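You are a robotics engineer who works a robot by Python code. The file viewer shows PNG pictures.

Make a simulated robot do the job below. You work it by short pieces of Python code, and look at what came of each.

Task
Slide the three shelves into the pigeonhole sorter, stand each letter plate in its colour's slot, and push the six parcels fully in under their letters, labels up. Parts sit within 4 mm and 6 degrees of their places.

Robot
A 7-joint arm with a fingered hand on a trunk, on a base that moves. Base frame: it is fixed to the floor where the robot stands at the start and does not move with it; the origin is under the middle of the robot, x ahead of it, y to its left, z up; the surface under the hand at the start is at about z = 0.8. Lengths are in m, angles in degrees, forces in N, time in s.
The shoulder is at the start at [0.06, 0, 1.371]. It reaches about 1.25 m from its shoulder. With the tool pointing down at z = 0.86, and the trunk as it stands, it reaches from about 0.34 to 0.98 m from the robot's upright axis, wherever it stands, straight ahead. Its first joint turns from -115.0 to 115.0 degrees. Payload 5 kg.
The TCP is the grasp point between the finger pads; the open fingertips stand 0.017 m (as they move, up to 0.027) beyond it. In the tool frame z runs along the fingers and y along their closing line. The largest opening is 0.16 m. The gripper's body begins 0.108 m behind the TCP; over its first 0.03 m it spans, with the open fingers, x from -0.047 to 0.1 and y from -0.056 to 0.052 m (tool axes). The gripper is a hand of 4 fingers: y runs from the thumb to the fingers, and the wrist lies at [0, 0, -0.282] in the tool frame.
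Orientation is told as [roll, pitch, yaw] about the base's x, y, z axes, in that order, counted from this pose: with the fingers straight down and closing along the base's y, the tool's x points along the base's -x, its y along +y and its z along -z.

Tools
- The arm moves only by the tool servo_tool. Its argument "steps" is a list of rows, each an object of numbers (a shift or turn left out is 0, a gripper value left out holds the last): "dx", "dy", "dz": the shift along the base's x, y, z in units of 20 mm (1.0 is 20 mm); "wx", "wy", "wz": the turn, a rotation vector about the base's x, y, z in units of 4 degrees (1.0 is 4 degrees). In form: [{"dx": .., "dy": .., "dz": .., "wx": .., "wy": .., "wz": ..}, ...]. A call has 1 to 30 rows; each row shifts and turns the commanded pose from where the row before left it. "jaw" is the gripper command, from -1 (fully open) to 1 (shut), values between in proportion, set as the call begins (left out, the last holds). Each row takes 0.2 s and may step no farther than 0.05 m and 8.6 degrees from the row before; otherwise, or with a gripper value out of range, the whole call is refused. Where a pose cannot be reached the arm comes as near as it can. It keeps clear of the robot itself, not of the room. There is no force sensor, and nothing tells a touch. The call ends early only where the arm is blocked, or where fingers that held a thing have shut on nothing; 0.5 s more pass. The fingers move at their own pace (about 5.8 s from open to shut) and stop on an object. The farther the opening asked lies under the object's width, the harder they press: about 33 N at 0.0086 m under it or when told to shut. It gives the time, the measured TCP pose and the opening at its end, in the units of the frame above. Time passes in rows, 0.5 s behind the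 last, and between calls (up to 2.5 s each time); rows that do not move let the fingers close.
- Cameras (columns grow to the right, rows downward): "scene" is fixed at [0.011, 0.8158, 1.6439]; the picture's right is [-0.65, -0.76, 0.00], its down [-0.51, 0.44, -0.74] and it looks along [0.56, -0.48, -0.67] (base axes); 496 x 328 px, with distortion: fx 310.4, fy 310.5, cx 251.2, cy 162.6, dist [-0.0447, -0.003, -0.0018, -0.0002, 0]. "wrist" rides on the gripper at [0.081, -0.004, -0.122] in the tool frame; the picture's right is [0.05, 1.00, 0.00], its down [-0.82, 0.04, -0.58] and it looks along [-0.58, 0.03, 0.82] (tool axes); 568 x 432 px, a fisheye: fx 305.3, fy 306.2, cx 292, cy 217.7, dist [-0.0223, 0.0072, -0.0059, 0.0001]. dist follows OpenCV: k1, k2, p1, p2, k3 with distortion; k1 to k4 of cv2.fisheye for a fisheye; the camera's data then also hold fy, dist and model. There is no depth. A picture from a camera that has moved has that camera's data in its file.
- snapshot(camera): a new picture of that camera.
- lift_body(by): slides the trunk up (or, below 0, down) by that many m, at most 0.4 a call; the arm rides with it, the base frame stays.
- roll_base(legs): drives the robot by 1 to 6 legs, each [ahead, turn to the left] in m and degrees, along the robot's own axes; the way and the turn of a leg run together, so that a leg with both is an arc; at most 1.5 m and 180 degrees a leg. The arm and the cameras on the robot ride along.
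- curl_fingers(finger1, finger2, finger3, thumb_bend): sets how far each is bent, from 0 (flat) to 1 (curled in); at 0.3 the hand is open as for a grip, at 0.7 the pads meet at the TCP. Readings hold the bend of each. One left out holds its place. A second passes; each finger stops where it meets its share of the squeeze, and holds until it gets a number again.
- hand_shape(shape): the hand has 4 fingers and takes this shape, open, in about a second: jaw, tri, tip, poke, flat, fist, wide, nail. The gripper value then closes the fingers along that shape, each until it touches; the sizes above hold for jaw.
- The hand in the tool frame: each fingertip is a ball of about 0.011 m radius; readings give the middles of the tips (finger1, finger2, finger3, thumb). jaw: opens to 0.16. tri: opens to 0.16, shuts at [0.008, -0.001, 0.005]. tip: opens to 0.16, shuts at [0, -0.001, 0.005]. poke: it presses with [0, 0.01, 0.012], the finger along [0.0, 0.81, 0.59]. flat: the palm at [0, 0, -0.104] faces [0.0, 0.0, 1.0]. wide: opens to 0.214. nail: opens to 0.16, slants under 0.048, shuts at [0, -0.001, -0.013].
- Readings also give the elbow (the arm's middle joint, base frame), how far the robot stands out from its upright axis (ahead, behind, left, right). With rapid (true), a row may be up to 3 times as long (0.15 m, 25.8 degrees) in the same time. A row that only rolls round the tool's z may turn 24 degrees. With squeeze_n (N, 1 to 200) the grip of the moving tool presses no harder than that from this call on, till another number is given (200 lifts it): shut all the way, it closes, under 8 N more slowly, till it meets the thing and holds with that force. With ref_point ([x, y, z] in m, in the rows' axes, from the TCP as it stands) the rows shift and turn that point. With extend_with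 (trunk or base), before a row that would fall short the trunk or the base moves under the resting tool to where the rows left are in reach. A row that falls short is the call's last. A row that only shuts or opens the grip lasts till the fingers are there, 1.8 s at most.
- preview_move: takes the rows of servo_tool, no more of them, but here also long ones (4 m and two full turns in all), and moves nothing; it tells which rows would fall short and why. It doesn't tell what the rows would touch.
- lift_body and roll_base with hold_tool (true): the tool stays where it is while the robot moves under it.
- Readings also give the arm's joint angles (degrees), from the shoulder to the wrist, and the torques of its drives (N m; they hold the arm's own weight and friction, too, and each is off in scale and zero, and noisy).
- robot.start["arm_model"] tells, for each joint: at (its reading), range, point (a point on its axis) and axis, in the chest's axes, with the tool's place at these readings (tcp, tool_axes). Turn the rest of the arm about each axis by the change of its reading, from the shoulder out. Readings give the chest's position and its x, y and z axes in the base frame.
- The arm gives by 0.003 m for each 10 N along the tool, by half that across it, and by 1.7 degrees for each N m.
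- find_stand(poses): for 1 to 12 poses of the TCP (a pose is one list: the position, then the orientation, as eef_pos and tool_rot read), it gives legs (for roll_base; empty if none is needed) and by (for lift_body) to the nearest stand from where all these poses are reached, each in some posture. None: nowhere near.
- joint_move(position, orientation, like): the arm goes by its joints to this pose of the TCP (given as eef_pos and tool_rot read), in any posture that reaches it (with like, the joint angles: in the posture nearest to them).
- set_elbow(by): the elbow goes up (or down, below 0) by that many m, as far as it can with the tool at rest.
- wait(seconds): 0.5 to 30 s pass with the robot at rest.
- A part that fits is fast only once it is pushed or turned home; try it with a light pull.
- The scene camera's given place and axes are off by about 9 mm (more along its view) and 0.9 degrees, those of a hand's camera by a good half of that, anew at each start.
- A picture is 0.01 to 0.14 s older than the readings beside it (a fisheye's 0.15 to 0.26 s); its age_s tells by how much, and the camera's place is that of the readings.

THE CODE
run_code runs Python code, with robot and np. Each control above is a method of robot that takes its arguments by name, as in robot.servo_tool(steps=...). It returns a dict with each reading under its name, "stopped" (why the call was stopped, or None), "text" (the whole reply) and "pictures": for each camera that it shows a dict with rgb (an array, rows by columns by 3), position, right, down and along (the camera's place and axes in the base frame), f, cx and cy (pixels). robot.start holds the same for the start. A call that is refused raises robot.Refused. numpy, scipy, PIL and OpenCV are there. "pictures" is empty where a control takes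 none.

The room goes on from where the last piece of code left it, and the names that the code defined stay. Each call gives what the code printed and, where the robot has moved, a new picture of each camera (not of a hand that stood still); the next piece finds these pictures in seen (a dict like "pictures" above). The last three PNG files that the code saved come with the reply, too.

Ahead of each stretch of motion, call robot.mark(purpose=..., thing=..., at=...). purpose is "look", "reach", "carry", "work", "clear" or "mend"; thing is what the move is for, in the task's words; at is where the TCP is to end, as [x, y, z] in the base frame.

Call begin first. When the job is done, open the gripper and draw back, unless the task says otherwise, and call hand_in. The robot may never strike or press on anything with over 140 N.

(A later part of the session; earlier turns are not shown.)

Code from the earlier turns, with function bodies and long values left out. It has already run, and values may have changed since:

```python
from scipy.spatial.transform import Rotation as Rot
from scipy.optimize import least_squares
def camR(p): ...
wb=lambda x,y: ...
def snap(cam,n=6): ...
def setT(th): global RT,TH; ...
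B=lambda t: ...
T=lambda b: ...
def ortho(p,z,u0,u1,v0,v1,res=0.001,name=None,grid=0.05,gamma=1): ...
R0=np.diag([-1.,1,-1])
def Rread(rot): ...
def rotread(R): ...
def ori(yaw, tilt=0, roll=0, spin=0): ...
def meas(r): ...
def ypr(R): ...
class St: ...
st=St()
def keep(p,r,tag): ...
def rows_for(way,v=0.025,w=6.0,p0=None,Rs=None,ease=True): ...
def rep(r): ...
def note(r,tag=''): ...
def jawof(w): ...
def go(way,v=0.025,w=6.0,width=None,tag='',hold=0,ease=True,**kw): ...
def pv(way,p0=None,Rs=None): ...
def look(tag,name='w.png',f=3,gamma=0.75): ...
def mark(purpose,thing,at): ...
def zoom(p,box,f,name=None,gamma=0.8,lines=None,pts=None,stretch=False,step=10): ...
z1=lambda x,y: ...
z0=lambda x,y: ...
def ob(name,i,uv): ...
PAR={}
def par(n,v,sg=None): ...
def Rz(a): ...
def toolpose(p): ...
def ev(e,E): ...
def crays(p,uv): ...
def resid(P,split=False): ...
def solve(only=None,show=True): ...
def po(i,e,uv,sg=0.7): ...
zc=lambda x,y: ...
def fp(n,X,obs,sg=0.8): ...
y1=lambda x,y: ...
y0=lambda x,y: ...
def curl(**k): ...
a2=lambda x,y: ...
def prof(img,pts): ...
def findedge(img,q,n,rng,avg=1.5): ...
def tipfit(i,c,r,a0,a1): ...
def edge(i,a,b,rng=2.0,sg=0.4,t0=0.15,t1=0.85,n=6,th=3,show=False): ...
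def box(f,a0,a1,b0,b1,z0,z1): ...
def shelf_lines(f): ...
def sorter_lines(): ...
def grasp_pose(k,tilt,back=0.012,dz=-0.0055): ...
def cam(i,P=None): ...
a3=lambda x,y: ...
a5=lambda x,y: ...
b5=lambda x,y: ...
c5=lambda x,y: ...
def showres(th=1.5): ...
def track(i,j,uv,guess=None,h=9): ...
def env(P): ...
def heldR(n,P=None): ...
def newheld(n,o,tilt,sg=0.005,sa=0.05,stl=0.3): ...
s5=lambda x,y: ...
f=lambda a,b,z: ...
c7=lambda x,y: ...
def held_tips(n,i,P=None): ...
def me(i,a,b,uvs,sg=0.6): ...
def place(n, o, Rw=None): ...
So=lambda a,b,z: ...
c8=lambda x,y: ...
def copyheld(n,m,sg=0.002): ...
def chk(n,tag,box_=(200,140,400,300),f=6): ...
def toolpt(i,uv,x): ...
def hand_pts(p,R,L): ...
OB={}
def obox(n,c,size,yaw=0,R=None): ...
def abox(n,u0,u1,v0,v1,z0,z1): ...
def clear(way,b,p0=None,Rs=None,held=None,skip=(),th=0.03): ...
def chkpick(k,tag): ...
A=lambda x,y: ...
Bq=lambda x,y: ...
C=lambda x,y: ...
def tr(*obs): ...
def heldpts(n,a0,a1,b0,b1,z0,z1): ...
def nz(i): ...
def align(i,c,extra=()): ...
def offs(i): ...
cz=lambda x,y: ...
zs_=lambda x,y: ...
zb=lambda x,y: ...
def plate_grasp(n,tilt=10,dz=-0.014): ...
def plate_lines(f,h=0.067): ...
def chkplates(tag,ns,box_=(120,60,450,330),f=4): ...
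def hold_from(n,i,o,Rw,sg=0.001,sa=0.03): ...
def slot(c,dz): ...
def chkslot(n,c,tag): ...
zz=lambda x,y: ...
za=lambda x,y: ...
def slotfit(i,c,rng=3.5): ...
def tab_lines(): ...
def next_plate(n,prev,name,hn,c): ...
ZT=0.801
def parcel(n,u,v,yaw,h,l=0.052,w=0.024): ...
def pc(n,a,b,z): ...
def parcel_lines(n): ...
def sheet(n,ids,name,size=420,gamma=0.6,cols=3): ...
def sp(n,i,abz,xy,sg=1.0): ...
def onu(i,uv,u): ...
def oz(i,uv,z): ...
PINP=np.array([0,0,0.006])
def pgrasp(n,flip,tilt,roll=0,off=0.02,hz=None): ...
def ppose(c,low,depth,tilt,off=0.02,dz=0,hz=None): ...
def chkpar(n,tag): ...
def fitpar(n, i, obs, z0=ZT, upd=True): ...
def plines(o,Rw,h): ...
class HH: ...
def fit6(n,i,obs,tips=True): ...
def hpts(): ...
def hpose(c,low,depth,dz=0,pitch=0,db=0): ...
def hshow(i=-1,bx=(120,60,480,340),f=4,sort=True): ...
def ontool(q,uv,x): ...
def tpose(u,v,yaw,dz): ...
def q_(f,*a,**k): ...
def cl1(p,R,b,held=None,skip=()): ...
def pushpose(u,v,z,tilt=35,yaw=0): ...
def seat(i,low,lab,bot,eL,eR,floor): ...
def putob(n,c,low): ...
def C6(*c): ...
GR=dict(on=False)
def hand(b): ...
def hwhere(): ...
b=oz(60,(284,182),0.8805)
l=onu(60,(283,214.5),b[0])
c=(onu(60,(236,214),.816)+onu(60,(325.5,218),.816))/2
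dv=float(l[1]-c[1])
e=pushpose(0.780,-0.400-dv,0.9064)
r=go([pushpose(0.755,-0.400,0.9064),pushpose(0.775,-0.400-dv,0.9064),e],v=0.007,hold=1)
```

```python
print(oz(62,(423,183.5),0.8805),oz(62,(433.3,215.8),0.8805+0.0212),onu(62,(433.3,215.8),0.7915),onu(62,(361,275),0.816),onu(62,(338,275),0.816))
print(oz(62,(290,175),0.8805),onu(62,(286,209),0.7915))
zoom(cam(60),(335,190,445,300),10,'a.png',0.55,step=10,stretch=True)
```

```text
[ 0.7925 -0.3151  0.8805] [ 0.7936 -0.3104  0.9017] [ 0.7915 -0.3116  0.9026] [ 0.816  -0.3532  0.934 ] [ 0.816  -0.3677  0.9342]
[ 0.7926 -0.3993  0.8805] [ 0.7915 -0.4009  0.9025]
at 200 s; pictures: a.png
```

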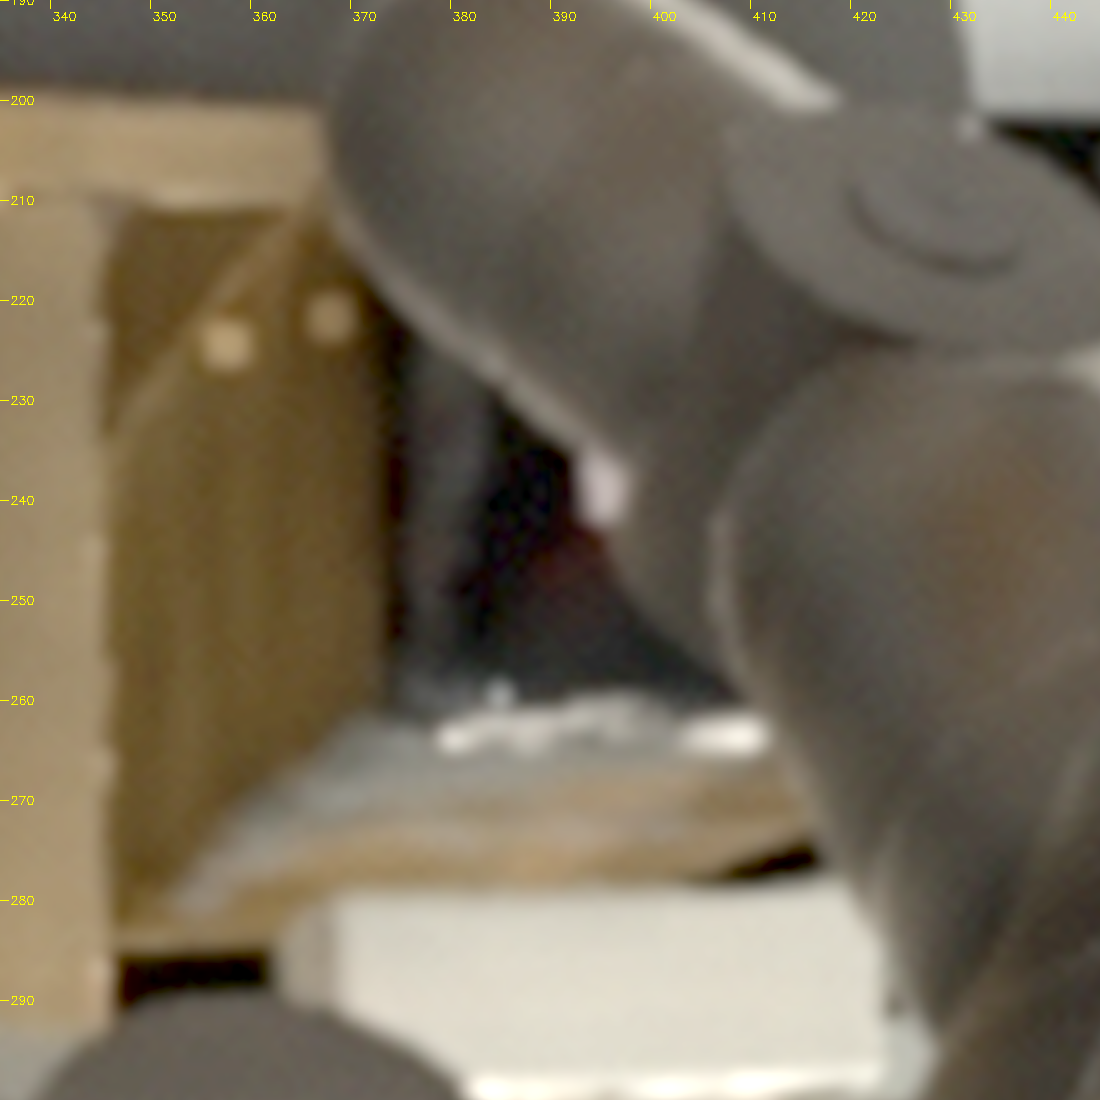

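```python
putob('B1',0,True)
e=pushpose(0.7785,-0.3195,0.9064)
mark('mend','tall parcel A',e[0])
go([pushpose(0.765,-0.4015,0.9064),pushpose(0.758,-0.385,0.9064),pushpose(0.757,-0.345,0.9064)],v=0.016)
curl(finger1=0.42)
r=go([pushpose(0.759,-0.318,0.9064),pushpose(0.766,-0.3115,0.9064),pushpose(0.776,-0.3115,0.9064)],v=0.012)
r=go([e],v=0.003,hold=1);print(r['fingertips'],r['joint torques'])
look('A1 re-centred',None);zoom(cam(-1),(120,140,400,320),5,'a.png',0.55,lines=sorter_lines(),step=10)
```

```text
t 202.0 stop None | p [ 0.756  -0.3459  0.9095] ypr [-0.1 34.9  0.1] | err mm [ 1.9 -0.9 -1. ] deg [ 0.1  0.1 -0.1] | w 0.0931 q [-42.9, 68.4, -32.1, 102.1, -54.3, -42.4, -38.6]
t 203.2 stop None | p [ 0.756  -0.3475  0.9069] ypr [-0.1 34.9  0.1] | err mm [ 1.9 -2.5 -3.6] deg [ 0.1  0.1 -0.1] | w 0.0737 q [-42.8, 68.4, -32.1, 102.0, -54.4, -42.4, -38.5]
  tips [[0.0294, 0.0669, 0.0058], [-0.0002, 0.0158, 0.007], [-0.0299, -0.0252, -0.0532], [0.0007, -0.0169, 0.0031]] bend [0.42, 0.67, 1.0, 0.68]
t 204.5 stop None | p [ 0.7697 -0.3138  0.9079] ypr [-0.4 34.7  0. ] | err mm [-3.4 -2.3 -2.6] deg [ 0.   0.3 -0.4] | w 0.0731 q [-45.8, 68.2, -31.5, 102.1, -52.7, -40.2, -37.4]
t 205.8 stop None | p [ 0.7704 -0.3216  0.9089] ypr [-0.3 34.4  0.1] | err mm [-5.2 -2.1 -1.6] deg [ 0.1  0.6 -0.3] | w 0.0749 q [-45.1, 68.2, -31.5, 101.4, -54.0, -39.9, -36.6]
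[[0.0297, 0.0657, 0.0067], [-0.0002, 0.0158, 0.007], [-0.0299, -0.0252, -0.0532], [-0.0001, -0.0179, 0.0062]] [-2.42, -62.0, -8.03, -16.85, 1.94, -2.63, 0.13]
pic 63 A1 re-centred
at 206 s; pictures: scene, wrist, a.png
```

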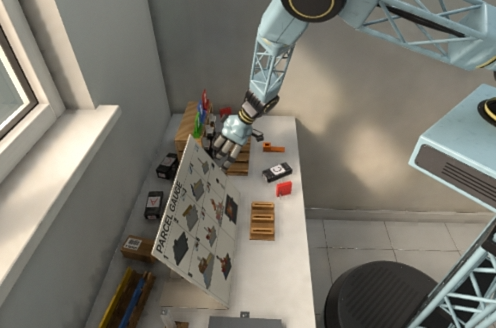

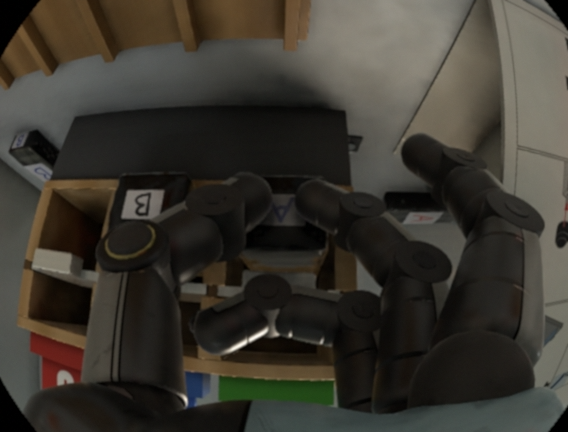

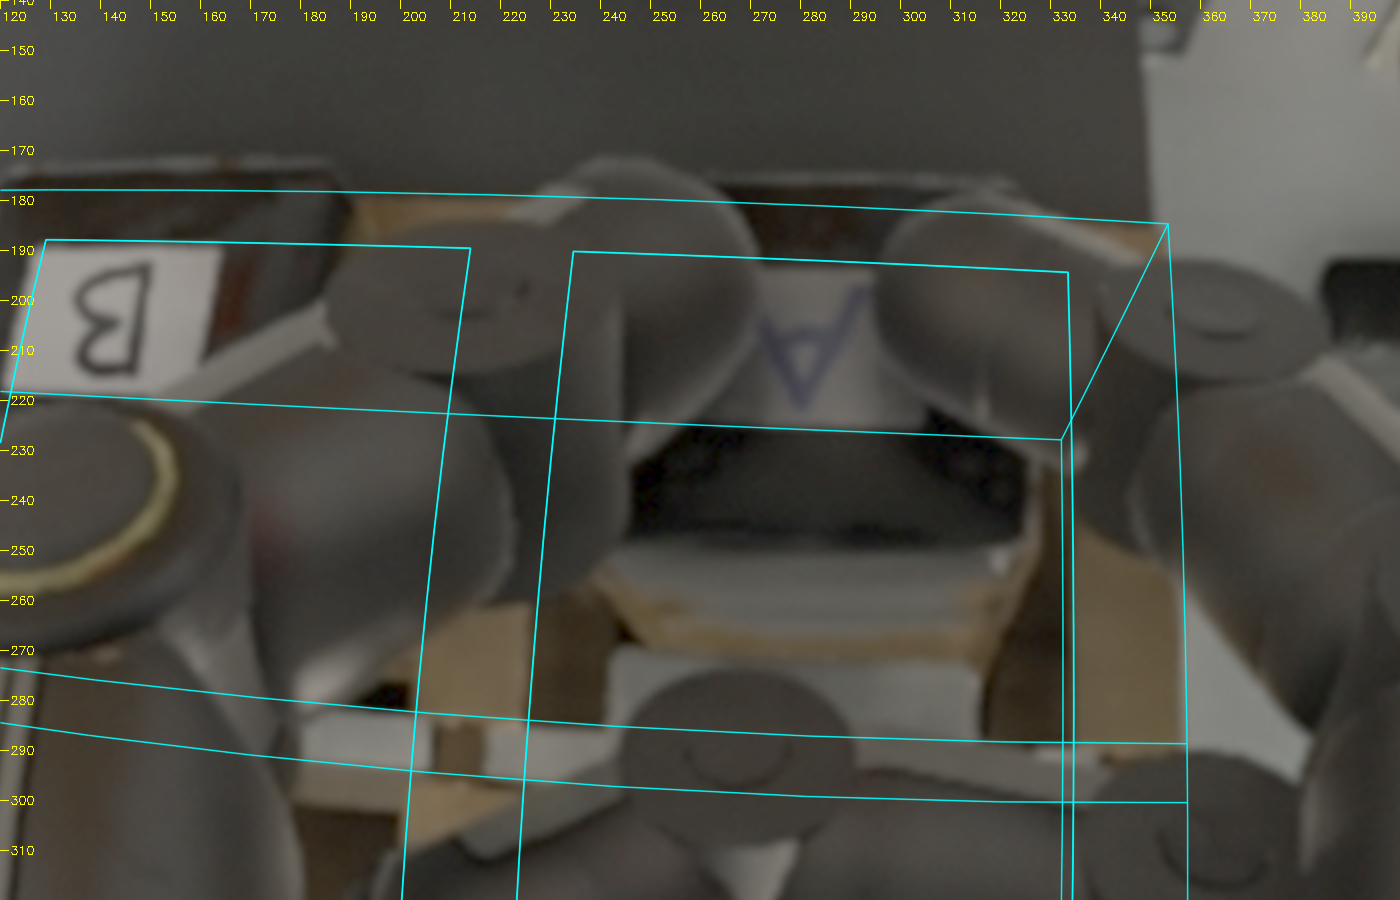

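```python
AM=robot.start['arm_model']
def fk(qd,chest,axes):
    P=np.array(AM['point'],float);A=np.array(AM['axis'],float);tcp=np.array(AM['tcp'],float);TA=np.array(AM['tool_axes'],float)
    Rs=[];Racc=np.eye(3)
    for j in range(7):
        R=Rot.from_rotvec(A[j]/np.linalg.norm(A[j])*np.radians(qd[j]-AM['at'][j])).as_matrix()
        P[j+1:]=(P[j+1:]-P[j])@R.T+P[j];A[j+1:]=A[j+1:]@R.T;tcp=R@(tcp-P[j])+P[j];TA=TA@R.T
    C=RT.T@np.array(axes).T;c=T(np.array(chest))
    return P@C.T+c,A@C.T,C@tcp+c,C@TA.T
r=st.last;P,A,tcp,TR=fk(r['joint angles'],r['chest position'],r['chest axes']);print(P,tcp,meas(r)[0],ypr(TR))
s=snap('scene');q=cam(s)
L=[(P[3],P[5]),(P[5],tcp),(P[5]-0.05*A[5],P[5]+0.05*A[5]),(P[3]-0.05*A[3],P[3]+0.05*A[3])]
zoom(q,(170,0,340,180),6,'a.png',0.8,lines=L,step=10)
print(np.linalg.norm(T(q['position'])-P[5])/310)
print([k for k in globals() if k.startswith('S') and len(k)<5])
```

```text
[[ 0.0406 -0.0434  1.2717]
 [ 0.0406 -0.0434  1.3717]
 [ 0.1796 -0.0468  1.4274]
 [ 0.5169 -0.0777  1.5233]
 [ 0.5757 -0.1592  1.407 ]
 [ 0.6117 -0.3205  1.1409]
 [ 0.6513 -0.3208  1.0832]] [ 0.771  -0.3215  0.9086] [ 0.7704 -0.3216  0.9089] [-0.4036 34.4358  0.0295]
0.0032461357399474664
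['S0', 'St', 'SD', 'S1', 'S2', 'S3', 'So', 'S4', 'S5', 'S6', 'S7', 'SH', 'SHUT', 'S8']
at 206 s; pictures: a.png
```

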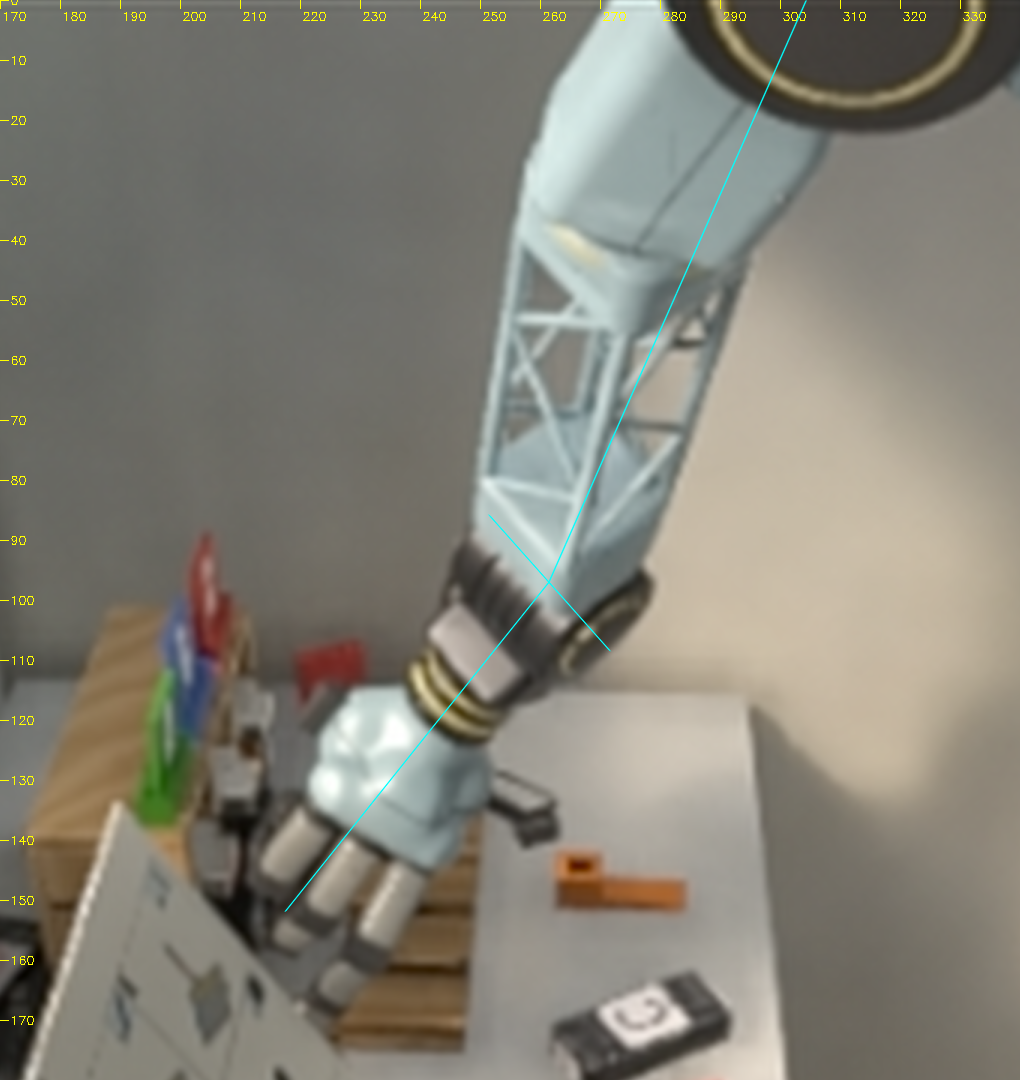

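```python
RNG=np.array(AM['range'],float)
def ik(p,R,q0,chest,axes):
    def res(q):
        P,A,t,TR=fk(q,chest,axes)
        return np.r_[(t-p)*1000,np.degrees(Rot.from_matrix(TR@R.T).as_rotvec())*10,(q-q0)*0.01*np.array([2,1,2,1,.3,.3,.2])]
    s=least_squares(res,np.clip(q0,RNG[:,0]+1,RNG[:,1]-1),bounds=(RNG[:,0],RNG[:,1]));return s.x,np.abs(s.fun[:6]).max()
def dist(X,rad,N,skip=()):
    out=[]
    for n,(c,h,Ro) in OB.items():
        if n in skip: continue
        q=np.abs((X-c)@Ro)-h;d=np.linalg.norm(np.maximum(q,0),axis=-1)+np.minimum(q.max(-1),0)-rad
        j=d.argmin();out.append((round(float(d[j]),4),n+'-'+N[j]))
    return sorted(out)
def armcl(q,chest,axes):
    P,A,t,TR=fk(q,chest,axes);ts=np.linspace(0.06,1,20)
    X=np.r_[[P[5]*(1-a)+P[3]*a for a in ts],[P[5]+A[5]*0.018,P[5]-A[5]*0.018,P[3]],[P[1]*(1-a)+P[3]*a for a in ts]]
    rad=np.r_[0.047+0.018*ts,0.047,0.047,0.09,0.08+0*ts];N=['fore']*20+['wr','wr','elb']+['up']*20
    return dist(X,rad,N),P
hand1=hand
def hand(b):
    S,N=hand1(b);S[-1,3]=0.045;S[-2,3]=0.036;S[-3,3]=0.036;return S,N
ch=np.array([0.17,0,1.370]);ax=np.eye(3);q0=np.array([-50,85,-35,55,0,20,-10.])
res=[]
y0=np.degrees(PAR['C2_y']);c=np.array([PAR['C2_u'],PAR['C2_v'],ZT])
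for dy in (0,4,8):
 for tilt in (31,35,39):
  for roll in (0,3,6):
   for lat,th,f2 in ((0,.545,.535),(0.008,.50,.57),(0.016,.46,.61)):
    R=ori(y0+dy,tilt,roll);p=c+Rz(np.radians(y0))@[-0.031,lat,0.033]-R@PINP
    S,N=hand([.48,f2,1,th]);d=dist(p+S[:,:3]@R.T,S[:,3],N,('C2',))
    q,e=ik(p,R,q0,ch,ax);da,P=armcl(q,ch,ax)
    tb=[x for x in d if x[1].startswith('table')][0][0];d=sorted([x for x in d if not x[1].startswith('table')]+da)
    res.append((min(d[0][0],tb+0.004),dy,tilt,roll,lat,tb,d[:3],q.round(0).tolist(),round(e,1)))
for x in sorted(res)[::-1][:12]: print(x)
```

```text
(0.0027, 8, 39, 3, 0, 0.0072, [(0.0027, 'wallB-f1.1.0'), (0.0036, 'plinth-th.1.2'), (0.0043, 'div3-th.1.2')], [-63.0, 88.0, -30.0, 56.0, -10.0, 49.0, 28.0], np.float64(0.0))
(0.0023, 8, 39, 6, 0, 0.0102, [(0.0023, 'plinth-th.1.2'), (0.0043, 'div3-th.1.2'), (0.0045, 'back-th.1.2')], [-64.0, 86.0, -29.0, 59.0, -13.0, 45.0, 32.0], np.float64(0.0))
(0.0019, 4, 31, 6, 0, 0.0136, [(0.0019, 'plinth-th.1.2'), (0.0025, 'div3-th.1.2'), (0.0026, 'back-th.1.2')], [-62.0, 84.0, -30.0, 60.0, -2.0, 43.0, 24.0], np.float64(0.0))
(0.0018, 4, 35, 6, 0, 0.0118, [(0.0018, 'wallB-f1.1.0'), (0.0046, 'plinth-th.1.2'), (0.0056, 'div3-th.1.2')], [-63.0, 86.0, -30.0, 58.0, -6.0, 46.0, 29.0], np.float64(0.0))
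(0.0013, 8, 35, 3, 0, 0.0089, [(0.0013, 'plinth-th.1.2'), (0.0016, 'div3-th.1.2'), (0.0017, 'back-th.1.2')], [-63.0, 86.0, -30.0, 58.0, -6.0, 46.0, 23.0], np.float64(0.0))
(0.0012, 8, 35, 0, 0, 0.006, [(0.0012, 'wallB-f1.1.0'), (0.003, 'div3-th.1.2'), (0.0031, 'back-th.1.2')], [-62.0, 87.0, -30.0, 54.0, -4.0, 50.0, 20.0], np.float64(0.0))
(0.001, 8, 39, 0, 0, 0.0043, [(0.001, 'wallB-f1.1.0'), (0.0051, 'div3-th.1.2'), (0.0051, 'plinth-th.1.2')], [-63.0, 89.0, -30.0, 52.0, -8.0, 53.0, 24.0], np.float64(0.0))
(0.0009, 4, 39, 6, 0, 0.0102, [(0.0009, 'wallB-f1.1.0'), (0.0063, 'plinth-th.1.5'), (0.0089, 'div3-th.1.2')], [-63.0, 88.0, -30.0, 55.0, -10.0, 50.0, 33.0], np.float64(0.0))
(0.0007, 8, 31, 0, 0, 0.0077, [(0.0007, 'div3-th.1.0'), (0.0009, 'back-th.1.0'), (0.0014, 'plinth-th.1.2')], [-61.0, 86.0, -30.0, 56.0, 1.0, 48.0, 16.0], np.float64(0.0))
(0.0003, 4, 31, 3, 0, 0.0106, [(0.0003, 'wallB-f1.1.0'), (0.0034, 'div3-th.1.2'), (0.0035, 'plinth-th.1.2')], [-61.0, 86.0, -30.0, 57.0, 0.0, 47.0, 21.0], np.float64(0.0))
(-0.0002, 8, 35, 6, 0, 0.0118, [(-0.0002, 'plinth-th.1.2'), (0.0011, 'div3-th.1.0'), (0.0013, 'back-th.1.2')], [-63.0, 85.0, -29.0, 61.0, -8.0, 42.0, 27.0], np.float64(0.0))
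(-0.0003, 0, 31, 6, 0, 0.0136, [(-0.0003, 'wallB-f1.1.0'), (0.0067, 'plinth-th.1.2'), (0.007, 'div3-th.1.2')], [-62.0, 86.0, -30.0, 57.0, -0.0, 47.0, 27.0], np.float64(0.0))
at 206 s; pictures: none, as the robot has not moved
```

```python
for off in (0.034,0.038,0.042):
  res=[]
  for dy in (0,3,6,9,12):
   for tilt in (31,35,39,43):
    for roll in (0,3,6,9):
     for f1 in (.5,.56):
      for lat,th,f2 in ((0,.555,.545),):
        R=ori(y0+dy,tilt,roll);p=c+Rz(np.radians(y0))@[-off,lat,0.033]-R@PINP
        S,N=hand([f1,f2,1,th]);d=dist(p+S[:,:3]@R.T,S[:,3],N,('C2',))
        tb=[x for x in d if x[1].startswith('table')][0][0];d=[x for x in d if not x[1].startswith('table')]
        res.append((min(d[0][0],2*tb-0.004),dy,tilt,roll,f1,tb,d[:4]))
  print(off)
  for x in sorted(res)[::-1][:5]: print('  ',x)
```

```text
0.034
   (0.0087, 3, 39, 9, 0.56, 0.0097, [(0.0087, 'wallB-f1.1.0'), (0.0093, 'plinth-th.1.5'), (0.0135, 'div3-th.1.2'), (0.0137, 'back-th.1.2')])
   (0.0084, 0, 31, 9, 0.56, 0.013, [(0.0084, 'plinth-th.1.5'), (0.0087, 'wallB-f1.1.0'), (0.0099, 'div3-th.1.2'), (0.0101, 'back-th.1.2')])
   (0.0082, 6, 43, 6, 0.56, 0.0061, [(0.0088, 'wallB-f1.1.0'), (0.0089, 'plinth-th.1.5'), (0.0129, 'div3-th.1.2'), (0.0131, 'back-th.1.2')])
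   (0.0079, 6, 43, 9, 0.56, 0.0082, [(0.0079, 'plinth-th.1.5'), (0.0105, 'wallB-f1.1.0'), (0.0137, 'div3-th.1.2'), (0.0139, 'back-th.1.2')])
   (0.0077, 3, 43, 9, 0.56, 0.0082, [(0.0077, 'wallB-f1.1.0'), (0.0113, 'plinth-th.1.5'), (0.017, 'div3-th.1.2'), (0.0172, 'back-th.1.2')])
0.038
   (0.0095, 6, 43, 9, 0.56, 0.0082, [(0.0095, 'wallB-f1.1.0'), (0.0111, 'plinth-th.1.5'), (0.0169, 'div3-th.1.2'), (0.0171, 'back-th.1.2')])
   (0.0091, 6, 39, 9, 0.56, 0.0097, [(0.0091, 'plinth-th.1.5'), (0.0104, 'wallB-f1.1.0'), (0.0134, 'div3-th.1.2'), (0.0135, 'back-th.1.2')])
   (0.0088, 3, 35, 9, 0.56, 0.0113, [(0.0088, 'wallB-f1.1.0'), (0.0103, 'plinth-th.1.5'), (0.0133, 'div3-th.1.2'), (0.0134, 'back-th.1.2')])
   (0.0085, 6, 39, 6, 0.56, 0.0076, [(0.0085, 'wallB-f1.1.0'), (0.0102, 'plinth-th.1.5'), (0.0129, 'div3-th.1.2'), (0.0131, 'back-th.1.2')])
   (0.0084, 6, 35, 6, 0.56, 0.0092, [(0.0084, 'plinth-th.1.5'), (0.0093, 'wallB-f1.1.0'), (0.0096, 'div3-th.1.2'), (0.0098, 'back-th.1.2')])
0.042
   (0.011, 9, 43, 9, 0.56, 0.0082, [(0.011, 'plinth-th.1.5'), (0.0114, 'wallB-f1.1.0'), (0.0169, 'div3-th.1.2'), (0.0171, 'back-th.1.2')])
   (0.0103, 6, 35, 9, 0.56, 0.0113, [(0.0103, 'plinth-th.1.5'), (0.0104, 'wallB-f1.1.0'), (0.0132, 'div3-th.1.2'), (0.0134, 'back-th.1.2')])
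   (0.0101, 9, 39, 6, 0.56, 0.0076, [(0.0101, 'plinth-th.1.5'), (0.0103, 'wallB-f1.1.0'), (0.0128, 'div3-th.1.2'), (0.013, 'back-th.1.2')])
   (0.0094, 6, 39, 9, 0.56, 0.0097, [(0.0094, 'wallB-f1.1.0'), (0.0124, 'plinth-th.1.5'), (0.0167, 'div3-th.1.2'), (0.0169, 'back-th.1.2')])
   (0.0091, 9, 39, 9, 0.56, 0.0097, [(0.0091, 'plinth-th.1.5'), (0.0122, 'wallB-f1.1.0'), (0.0133, 'div3-th.1.2'), (0.0135, 'back-th.1.2')])
at 206 s; pictures: none, as the robot has not moved
```

```python
def ik3(p,R,q0,chest,axes,q3):
    def res(q):
        P,A,t,TR=fk(q,chest,axes)
        return np.r_[(t-p)*1000,np.degrees(Rot.from_matrix(TR@R.T).as_rotvec())*10,(q[2]-q3)*0.1]
    s=least_squares(res,np.clip(q0,RNG[:,0]+1,RNG[:,1]-1),bounds=(RNG[:,0],RNG[:,1]),xtol=1e-4,ftol=1e-4);return s.x,np.abs(s.fun[:6]).max()
def armway(way,p0,Rs,chest,axes,q0,q3s=(-15,-30,-45)):
    _,pp,RR=rows_for(way,0.02,6,p0,Rs,False)
    for q3 in q3s:
        q=np.array(q0,float);best={};em=0;Q=[]
        for k,(p_,R_) in enumerate(zip(pp,RR)):
            q,e=ik3(p_,R_,q,chest,axes,q3);em=max(em,e);Q.append(q)
            for d,n in armcl(q,chest,axes)[0][:4]:
                if d<best.get(n,(9,))[0]: best[n]=(d,round(100*k/(len(pp)-1)))
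        Q=np.array(Q)
        print(' arm q3',q3,'ikerr %.1f'%em,', '.join('%s %.0f@%d%%'%(n,d*1000,k) for n,(d,k) in sorted(best.items(),key=lambda x:x[1])[:4]),'q',q.round(0),'minq4',Q[:,3].min().round(),'q5',Q[:,4].min().round(),Q[:,4].max().round())
Rg=ori(y0+6,36,6);pg=c+Rz(np.radians(y0))@[-0.037,0,0.033]-Rg@PINP;print(pg)
W1=(np.array([0.95,-0.265,1.10]),ori(-88,30,10));W2=(np.array([0.96,-0.255,0.93]),ori(-90,34,10));W3=(np.array([0.977,-0.275,0.885]),ori(-95,36,8))
for adv in (0.13,0.17):
    ch=np.array([adv,0,1.370])
    armway([W2,W3,(pg,Rg)],*W1,ch,ax,[-50,60,-30,60,0,40,20])
clear([W2,W3,(pg,Rg)],[.54,.545,1,.555],p0=W1[0],Rs=W1[1])
```

```text
[ 0.9816 -0.2933  0.8388]
 arm q3 -15 ikerr 0.0 sill-wr 10@79%, wallB-wr 35@100%, board-fore 42@100%, board-wr 64@64% q [-54.  86. -15.  51. -28.  51.  35.] minq4 51.0 q5 -36.0 -28.0
 arm q3 -30 ikerr 0.0 sill-wr 13@79%, board-fore 37@100%, wallB-wr 38@100%, board-wr 66@64% q [-60.  89. -30.  51.  -8.  49.  26.] minq4 51.0 q5 -12.0 -8.0
 arm q3 -45 ikerr 0.0 sill-wr 17@86%, board-fore 29@100%, wallB-wr 40@100%, board-wr 70@64% q [-65.  93. -45.  51.  14.  49.  17.] minq4 51.0 q5 13.0 16.0
 arm q3 -15 ikerr 0.0 sill-wr 10@79%, wallB-wr 34@100%, board-fore 51@100%, board-wr 63@64% q [-57.  83. -15.  59. -29.  48.  40.] minq4 59.0 q5 -38.0 -29.0
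 arm q3 -30 ikerr 0.0 sill-wr 12@79%, wallB-wr 37@100%, board-fore 45@100%, board-wr 66@64% q [-64.  86. -30.  59.  -8.  45.  29.] minq4 59.0 q5 -13.0 -8.0
 arm q3 -45 ikerr 0.0 sill-wr 16@86%, board-fore 35@100%, wallB-wr 40@100%, board-wr 70@64% q [-70.  91. -45.  59.  15.  46.  17.] minq4 59.0 q5 12.0 17.0
clear: top-th.3.0 -2@32%, div3-th.3.0 -1@36%, back-th.3.0 -1@36%, C2-f2.3.0 2@97%, sill-f1.0.8 2@0%, wallB-f1.1.0 6@100%, plinth-th.1.5 8@100%, table-f1.3.0 10@100%, shelves-th.3.0 15@50%, A1-th.3.0 26@73%
at 206 s; pictures: none, as the robot has not moved
```

```python
from scipy.optimize import minimize
def hand(b):
    S,N=hand1(b);S[-1,3]=0.06;S[-2,3]=0.036;S[-3,3]=0.036
    ex=[]
    for i,n in enumerate(N):
        if n=='f2.3.0': S[i,3]=0.011
        if n=='th.3.0': S[i,3]=0.0125
        if n in('f1.3.0','f2.3.0','th.3.0'):
            for sx in(-1,1): ex.append(([S[i,0]+sx*0.005,S[i,1]+(0.003 if n[0]=='f' else -0.003),S[i,2]+0.007,0.0065],n[:2]+'.nail'))
    return np.r_[S,[e[0] for e in ex]],N+[e[1] for e in ex]
def P6(x): return np.array(x[:3],float),ori(*x[3:6])
def optway(a,mid,b,bend,held=None,skip=(),want=0.03,ns=9):
    S,N=hand(bend)
    if held is not None: S=np.r_[S,np.c_[held,np.zeros(len(held))]]
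    obs=[OB[n] for n in OB if n not in skip]
    sc=np.array([.01,.01,.01,4,4,4]);mid=np.array(mid,float)
    def pts(z):
        W=np.r_[[a],mid+z.reshape(-1,6)*sc,[b]];t=np.linspace(0,len(W)-1,ns*(len(W)-1)+1)
        Y=np.array([np.interp(t,np.arange(len(W)),W[:,k]) for k in range(6)]).T
        RR=Rot.from_euler('ZXY',np.c_[Y[:,3],Y[:,5],-Y[:,4]],degrees=True).as_matrix()@R0
        return W,Y[:,None,:3]+np.einsum('nij,sj->nsi',RR,S[:,:3])
    def dd(X,o):
        q=np.abs((X-o[0])@o[2])-o[1];return (np.linalg.norm(np.maximum(q,0),axis=-1)+np.minimum(q.max(-1),0)-S[:,3]).min(1)
    X=pts(np.zeros(mid.size))[1];obs=[o for o in obs if dd(X,o).min()<0.09]
    def f(z):
        W,X=pts(z);e=np.concatenate([np.maximum(want-dd(X,o),0)**2/want for o in obs])*1000
        return np.r_[e,(np.diff(W,axis=0)/sc).ravel()*0.6,z*0.3]
    s=least_squares(f,np.zeros(mid.size),max_nfev=40,diff_step=None)
    W=pts(s.x)[0];print(np.round(W,3).tolist());return W
G=np.r_[pg,y0+6,36,6];G1=G+[0.0005,0.006,0.024,0,0,0]
W=optway([0.80,-0.33,1.13,-60,30,5],[[0.92,-0.25,1.08,-85,30,10],[0.955,-0.24,0.99,-90,33,10],[0.97,-0.26,0.91,-94,35,9]],G1,[.54,.545,1,.555],skip=('C2','table'))
way=[P6(w) for w in W[1:]]+[P6(G)]
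clear(way,[.54,.545,1,.555],p0=W[0,:3],Rs=P6(W[0])[1])
ch=np.array([0.13,0,1.37]);armway(way,*P6(W[0]),ch,ax,[-50,60,-30,60,0,40,20])
```

```text
[[0.8, -0.33, 1.13, -60.0, 30.0, 5.0], [0.912, -0.261, 1.102, -81.686, 35.06, 1.416], [0.956, -0.194, 1.017, -95.861, 43.381, 12.534], [0.923, -0.116, 0.896, -107.959, 56.28, 29.711], [0.982, -0.287, 0.863, -98.512, 36.0, 6.0]]
clear: C2-th.3.0 5@100%, wallB-f1.1.0 5@96%, table-f1.nail 6@100%, plinth-th.1.5 8@100%, div3-th.1.2 10@99%, back-th.1.2 10@99%, sill-wrist 13@96%, board-th.1.0 24@34%, qA-th.nail 26@16%
 arm q3 -15 ikerr 0.0 board-fore -11@68%, sill-wr 18@97%, board-wr 27@58%, wallB-wr 34@97% q [-54.  86. -15.  51. -28.  51.  35.] minq4 51.0 q5 -60.0 -28.0
 arm q3 -30 ikerr 0.0 board-fore -16@68%, sill-wr 18@97%, board-wr 37@55%, wallB-wr 37@97% q [-60.  89. -30.  51.  -8.  49.  26.] minq4 51.0 q5 -26.0 -8.0
 arm q3 -45 ikerr 0.0 board-fore -24@68%, sill-wr 19@97%, board-wr 39@55%, wallB-wr 40@97% q [-65.  93. -45.  51.  14.  49.  17.] minq4 51.0 q5 -7.0 44.0
at 206 s; pictures: none, as the robot has not moved
```

```python
def optway(a,mid,b,bend,held=None,skip=(),want=0.028,ns=9,ca=0.03,cb=0.005,slope=0.12):
    S,N=hand(bend)
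    if held is not None: S=np.r_[S,np.c_[held,np.zeros(len(held))]]
    obs=[OB[n] for n in OB if n not in skip]
    sc=np.array([.01,.01,.01,3,3,3]);mid=np.array(mid,float)
    def pts(z):
        W=np.r_[[a],mid+z.reshape(-1,6)*sc,[b]];t=np.linspace(0,len(W)-1,ns*(len(W)-1)+1)
        Y=np.array([np.interp(t,np.arange(len(W)),W[:,k]) for k in range(6)]).T
        RR=Rot.from_euler('ZXY',np.c_[Y[:,3],Y[:,5],-Y[:,4]],degrees=True).as_matrix()@R0
        w=np.minimum(want,np.minimum(ca+slope*np.linalg.norm(Y[:,:3]-W[0,:3],axis=1),cb+slope*np.linalg.norm(Y[:,:3]-W[-1,:3],axis=1)))
        return W,Y[:,None,:3]+np.einsum('nij,sj->nsi',RR,S[:,:3]),w
    def dd(X,o):
        q=np.abs((X-o[0])@o[2])-o[1];return (np.linalg.norm(np.maximum(q,0),axis=-1)+np.minimum(q.max(-1),0)-S[:,3]).min(1)
    X=pts(np.zeros(mid.size))[1];obs=[o for o in obs if dd(X,o).min()<0.09]
    def f(z):
        W,X,w=pts(z);e=np.concatenate([np.maximum(w-dd(X,o),0)**2/0.006 for o in obs])*1000
        return np.r_[e,(np.diff(W,axis=0)/sc).ravel()*0.6,z*0.6]
    s=least_squares(f,np.zeros(mid.size),max_nfev=40)
    W=pts(s.x)[0];print(np.round(W,3).tolist());return W
W=optway([0.80,-0.33,1.13,-60,30,5],[[0.92,-0.25,1.08,-85,30,10],[0.955,-0.24,0.99,-90,33,10],[0.97,-0.26,0.91,-94,35,9]],G1,[.54,.545,1,.555],skip=('C2','table'))
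way=[P6(w) for w in W[1:]]+[P6(G)]
clear(way,[.54,.545,1,.555],p0=W[0,:3],Rs=P6(W[0])[1])
clear(way[:3],[.54,.545,1,.555],p0=W[0,:3],Rs=P6(W[0])[1])
ch=np.array([0.13,0,1.37]);armway(way,*P6(W[0]),ch,ax,[-50,60,-30,60,0,40,20])
```

```text
[[0.8, -0.33, 1.13, -60.0, 30.0, 5.0], [0.912, -0.269, 1.104, -78.033, 30.421, 4.749], [0.958, -0.23, 1.015, -88.005, 32.294, 8.246], [0.968, -0.252, 0.921, -91.806, 35.337, 11.109], [0.982, -0.287, 0.863, -98.512, 36.0, 6.0]]
clear: C2-th.3.0 5@100%, wallB-f1.1.0 5@94%, table-f1.nail 6@100%, sill-wrist 7@88%, plinth-th.1.5 8@100%, div3-th.1.2 10@98%, back-th.1.2 10@98%, top-th.nail 23@59%, board-th.1.0 26@47%, qA-th.nail 26@23%, shelves-th.nail 30@70%, A1-th.nail 30@86%
clear: div3-th.nail 14@100%, back-th.nail 14@100%, top-th.nail 23@76%, sill-palm 24@71%, plinth-th.nail 26@100%, board-th.1.0 26@60%, qA-th.nail 26@30%, wallB-f1.1.0 29@100%, shelves-th.nail 30@89%
 arm q3 -15 ikerr 0.0 sill-wr 8@91%, wallB-wr 34@95%, board-fore 42@100%, board-wr 63@77% q [-54.  86. -15.  51. -28.  51.  35.] minq4 51.0 q5 -60.0 -28.0
 arm q3 -30 ikerr 0.0 sill-wr 9@91%, board-fore 37@100%, wallB-wr 37@95%, board-wr 66@77% q [-60.  89. -30.  51.  -8.  49.  26.] minq4 51.0 q5 -23.0 -8.0
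 arm q3 -45 ikerr 0.0 sill-wr 11@91%, board-fore 29@100%, wallB-wr 40@95%, board-wr 70@77% q [-65.  93. -45.  51.  14.  49.  17.] minq4 51.0 q5 13.0 44.0
at 206 s; pictures: none, as the robot has not moved
```

```python
e=(np.array([0.728,-0.325,0.935]),ori(-8,32))
mark('clear','tall parcel A',e[0])
go([(st.p+[-0.016,0,0.001],None),e],v=0.016)
curl(finger1=0.54,finger2=0.54,thumb_bend=0.55)
look('A1 B1 in',None);zoom(cam(-1),(130,130,400,300),5,'a.png',0.55,lines=sorter_lines(),step=10)
up1=[(np.array([0.705,-0.30,1.03]),ori(-25,30,2)),(np.array([0.715,-0.245,1.135]),ori(-55,30,5))]
clear(up1,[.54,.54,1,.55])
```

```text
t 207.2 stop None | p [ 0.7304 -0.3265  0.9322] ypr [-8.  32.1 -0.2] | err mm [ 2.4 -1.5 -2.8] deg [-0.2 -0.1 -0. ] | w 0.0738 q [-46.6, 63.7, -32.1, 108.4, -51.3, -36.3, -34.6]
t 208.2 stop None | p [ 0.7304 -0.3265  0.9319] ypr [-8.  32.  -0.2] | err mm [ 2.4 -1.5 -3.1] deg [-0.2  0.  -0. ] | w 0.0757 q [-46.6, 63.7, -32.1, 108.3, -51.4, -36.2, -34.5]
  tips [[0.0292, 0.0433, 0.0057], [0.0, 0.0419, 0.0076], [-0.0299, -0.0252, -0.0532], [-0.0007, -0.0436, 0.0039]] bend [0.54, 0.54, 1.0, 0.55]
pic 64 A1 B1 in
clear:
at 208 s; pictures: scene, wrist, a.png
```

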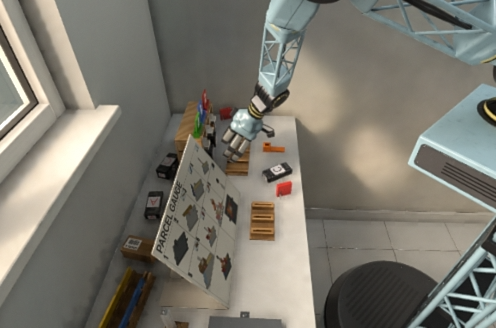

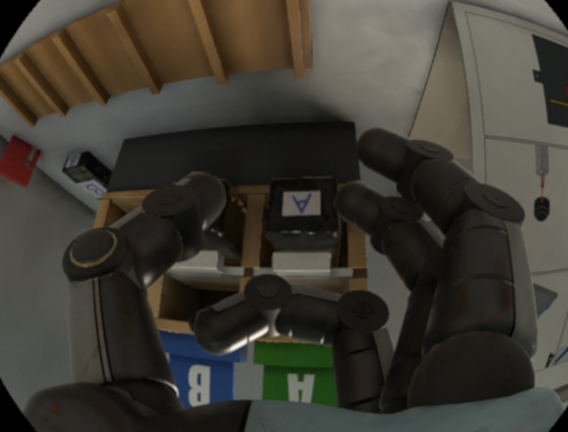

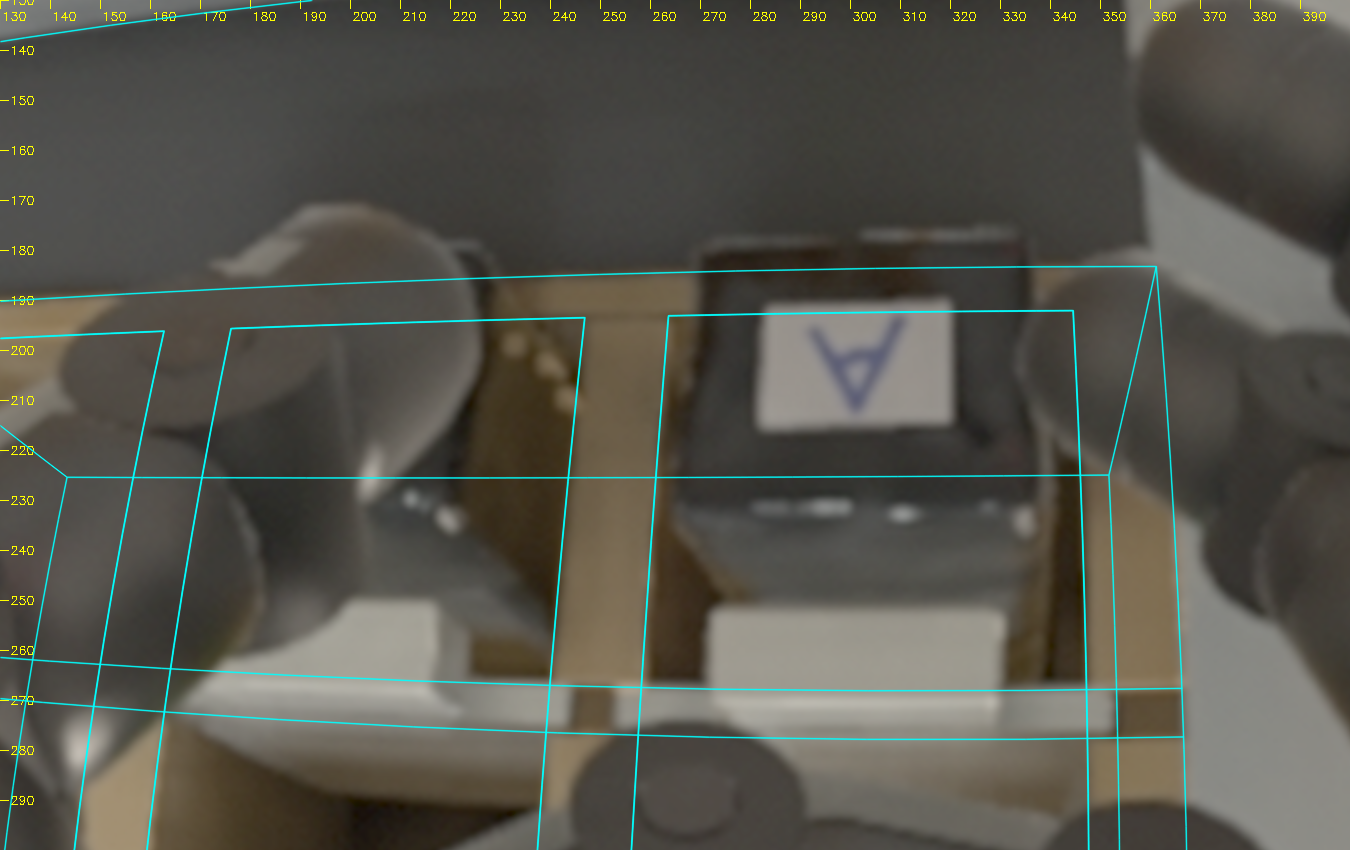

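```python
seat(64,True,(301,203),(302,177.5),(259.8,255),(347.5,255),(304,192))
mark('reach','tall parcel C',pg)
go(up1,v=0.035,w=8)
r=robot.roll_base(legs=[[0.13,0]]);print(r['text'])
pold=st.p.copy();Rold=st.R.copy();st.p,st.R=meas(r);note(r,'roll')
look('after roll',None);zoom(cam(-1),(0,0,568,432),2,'a.png',0.6,lines=list(sorter_lines())+list(parcel_lines('C2'))+list(parcel_lines('B2')),step=40)
```

```text
floor z 0.8800 (model 0.8805) rear u 0.7930  lateral -0.9 mm label z 0.0213 cell w 0.0658 v -0.3204
t 210.5 stop None | p [ 0.7174 -0.2459  1.1345] ypr [-55.   30.2   5.1] | err mm [ 2.4 -0.9 -0.5] deg [-0.1 -0.2 -0.1] | w 0.0757 q [-56.8, 37.4, -24.8, 115.6, -37.9, 6.9, -3.5]
time_s: 212.2
eef_pos: [0.8, 0.3523, 1.1336]
tool_rot: [5.9, -30.1, -11.4]
grip_width: 0.0757
shape: fingers
bend: [0.54, 0.54, 1.0, 0.55]
fingertips: [[0.0292, 0.0433, 0.0057], [0.0005, 0.0428, 0.0071], [-0.0299, -0.0252, -0.0532], [-0.0007, -0.0436, 0.0039]]
joint angles: [-56.8, 37.4, -24.8, 115.7, -37.9, 6.8, -3.5]
joint torques: [0.83, -42.46, -5.64, -11.02, -0.32, -0.59, 0.46]
elbow: [0.3893, 0.2697, 1.7421]
trunk travel left (down, up): [-0.725, 0.265]
robot x, y, heading: [0.13, 0.0026, 0.2]
stands out: [0.698, 0.31, 0.441, 0.35]
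chest position: [0.1282, -0.0, 1.3704]
chest axes: [[1.0, 0.0014, 0.0001], [-0.0014, 1.0, -0.0002], [-0.0001, 0.0002, 1.0]]
t 212.2 stop None | p [ 0.8062 -0.3378  1.1336] ypr [-54.9  30.2   5.1] | err mm [0. 0. 0.] deg [0. 0. 0.] | w 0.0757 q [-56.8, 37.4, -24.8, 115.7, -37.9, 6.8, -3.5]
pic 65 after roll
at 212 s; pictures: scene, wrist, a.png
```

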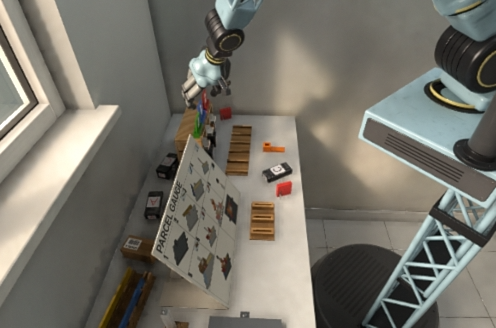

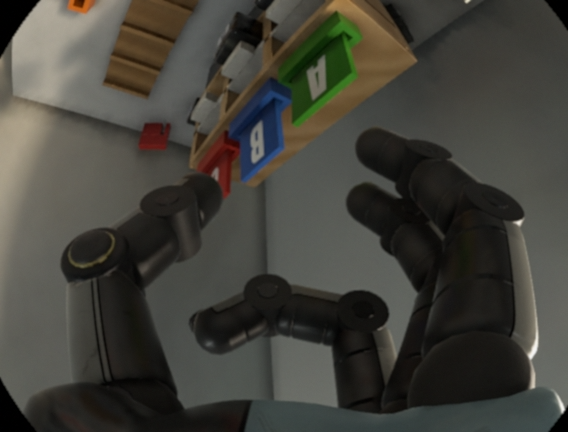

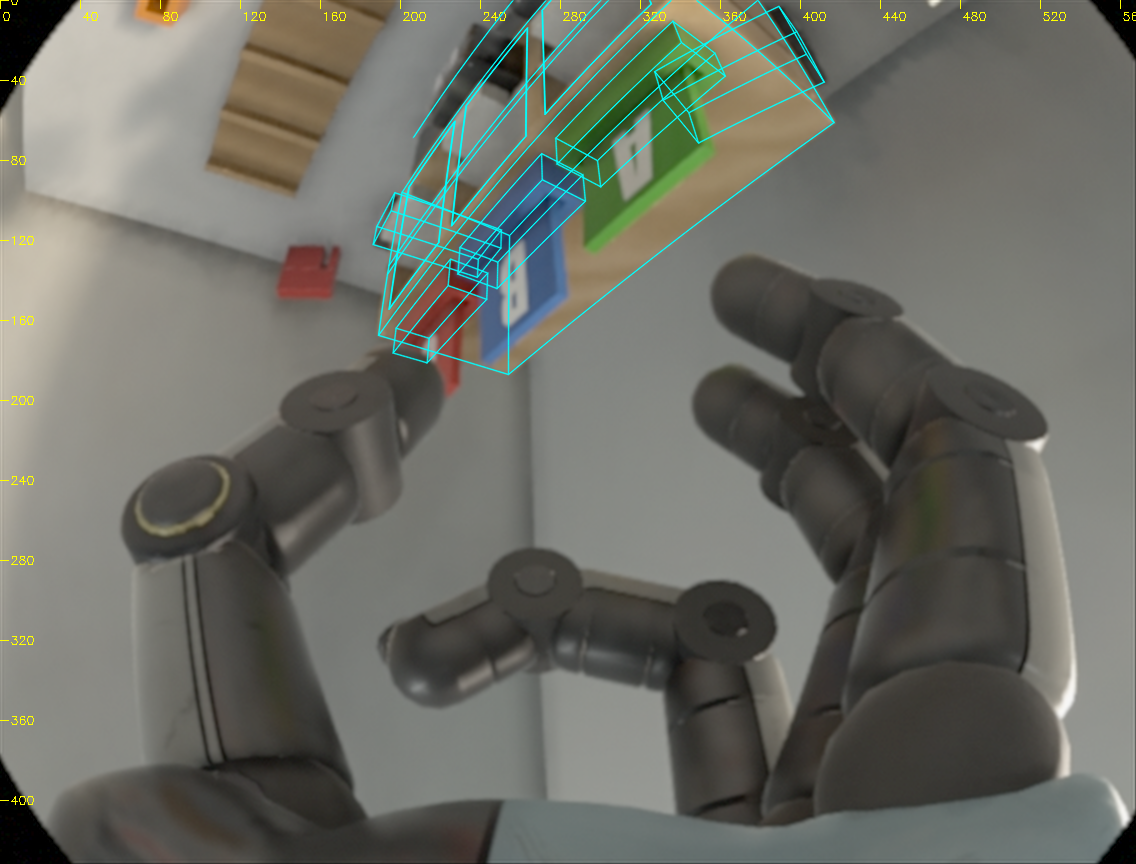

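```python
way=[P6([0.912,-0.269,1.104,-78,31,5]),P6([0.958,-0.232,1.015,-88,33,8]),P6([0.965,-0.245,0.945,-91,36,10])]
clear(way,[.54,.54,1,.55]);r=st.last;armway(way,st.p,st.R,r['chest position'],r['chest axes'],r['joint angles']);pv(way+[P6(G)])
r=go(way,v=0.03,w=7,hold=1);print(T(r['elbow']))
look('over C2',None);q=cam(-1)
wl=[(np.array([1.072,-0.75,.801]),np.array([1.072,-0.1,.801]))]
zoom(q,(60,0,520,300),3,'a.png',0.6,lines=list(sorter_lines())+list(parcel_lines('C2'))+wl,step=20);zoom(q,(200,0,400,200),6,'b.png',0.55,step=10)
```

```text
clear: div3-th.nail 16@100%, back-th.nail 16@100%, top-th.nail 22@82%, sill-palm 23@76%, board-th.1.0 25@65%, qA-th.nail 27@32%, shelves-th.nail 30@96%
 arm q3 -15 ikerr 0.0 sill-wr 28@100%, board-wr 77@100%, wallB-wr 87@100%, qA-wr 208@100% q [-59.  71. -15.  72. -37.  41.  41.] minq4 72.0 q5 -63.0 -32.0
 arm q3 -30 ikerr 0.0 sill-wr 31@100%, board-wr 79@100%, wallB-wr 90@100%, qA-wr 206@100% q [-68.  74. -30.  72. -14.  37.  28.] minq4 72.0 q5 -18.0 -11.0
 arm q3 -45 ikerr 0.0 sill-wr 36@100%, board-wr 82@100%, wallB-wr 95@100%, qA-wr 203@100% q [-75.  79. -45.  72.  12.  36.  11.] minq4 72.0 q5 12.0 62.0
every row is in reach
fingertips at the last pose, as now bent (base frame): [[0.911, 0.554, 0.821], [0.925, 0.533, 0.838], [0.86, 0.496, 0.896], [0.857, 0.482, 0.831]]
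t 215.2 stop None | p [ 0.9644 -0.2442  0.9447] ypr [-90.9  36.   10. ] | err mm [-0.6  0.8 -0.3] deg [-0.   0.   0.1] | w 0.0757 q [-66.3, 72.8, -27.3, 72.8, -18.5, 37.1, 30.5]
[0.5947 0.0088 1.4805]
pic 66 over C2
at 215 s; pictures: scene, wrist, a.png, b.png
```

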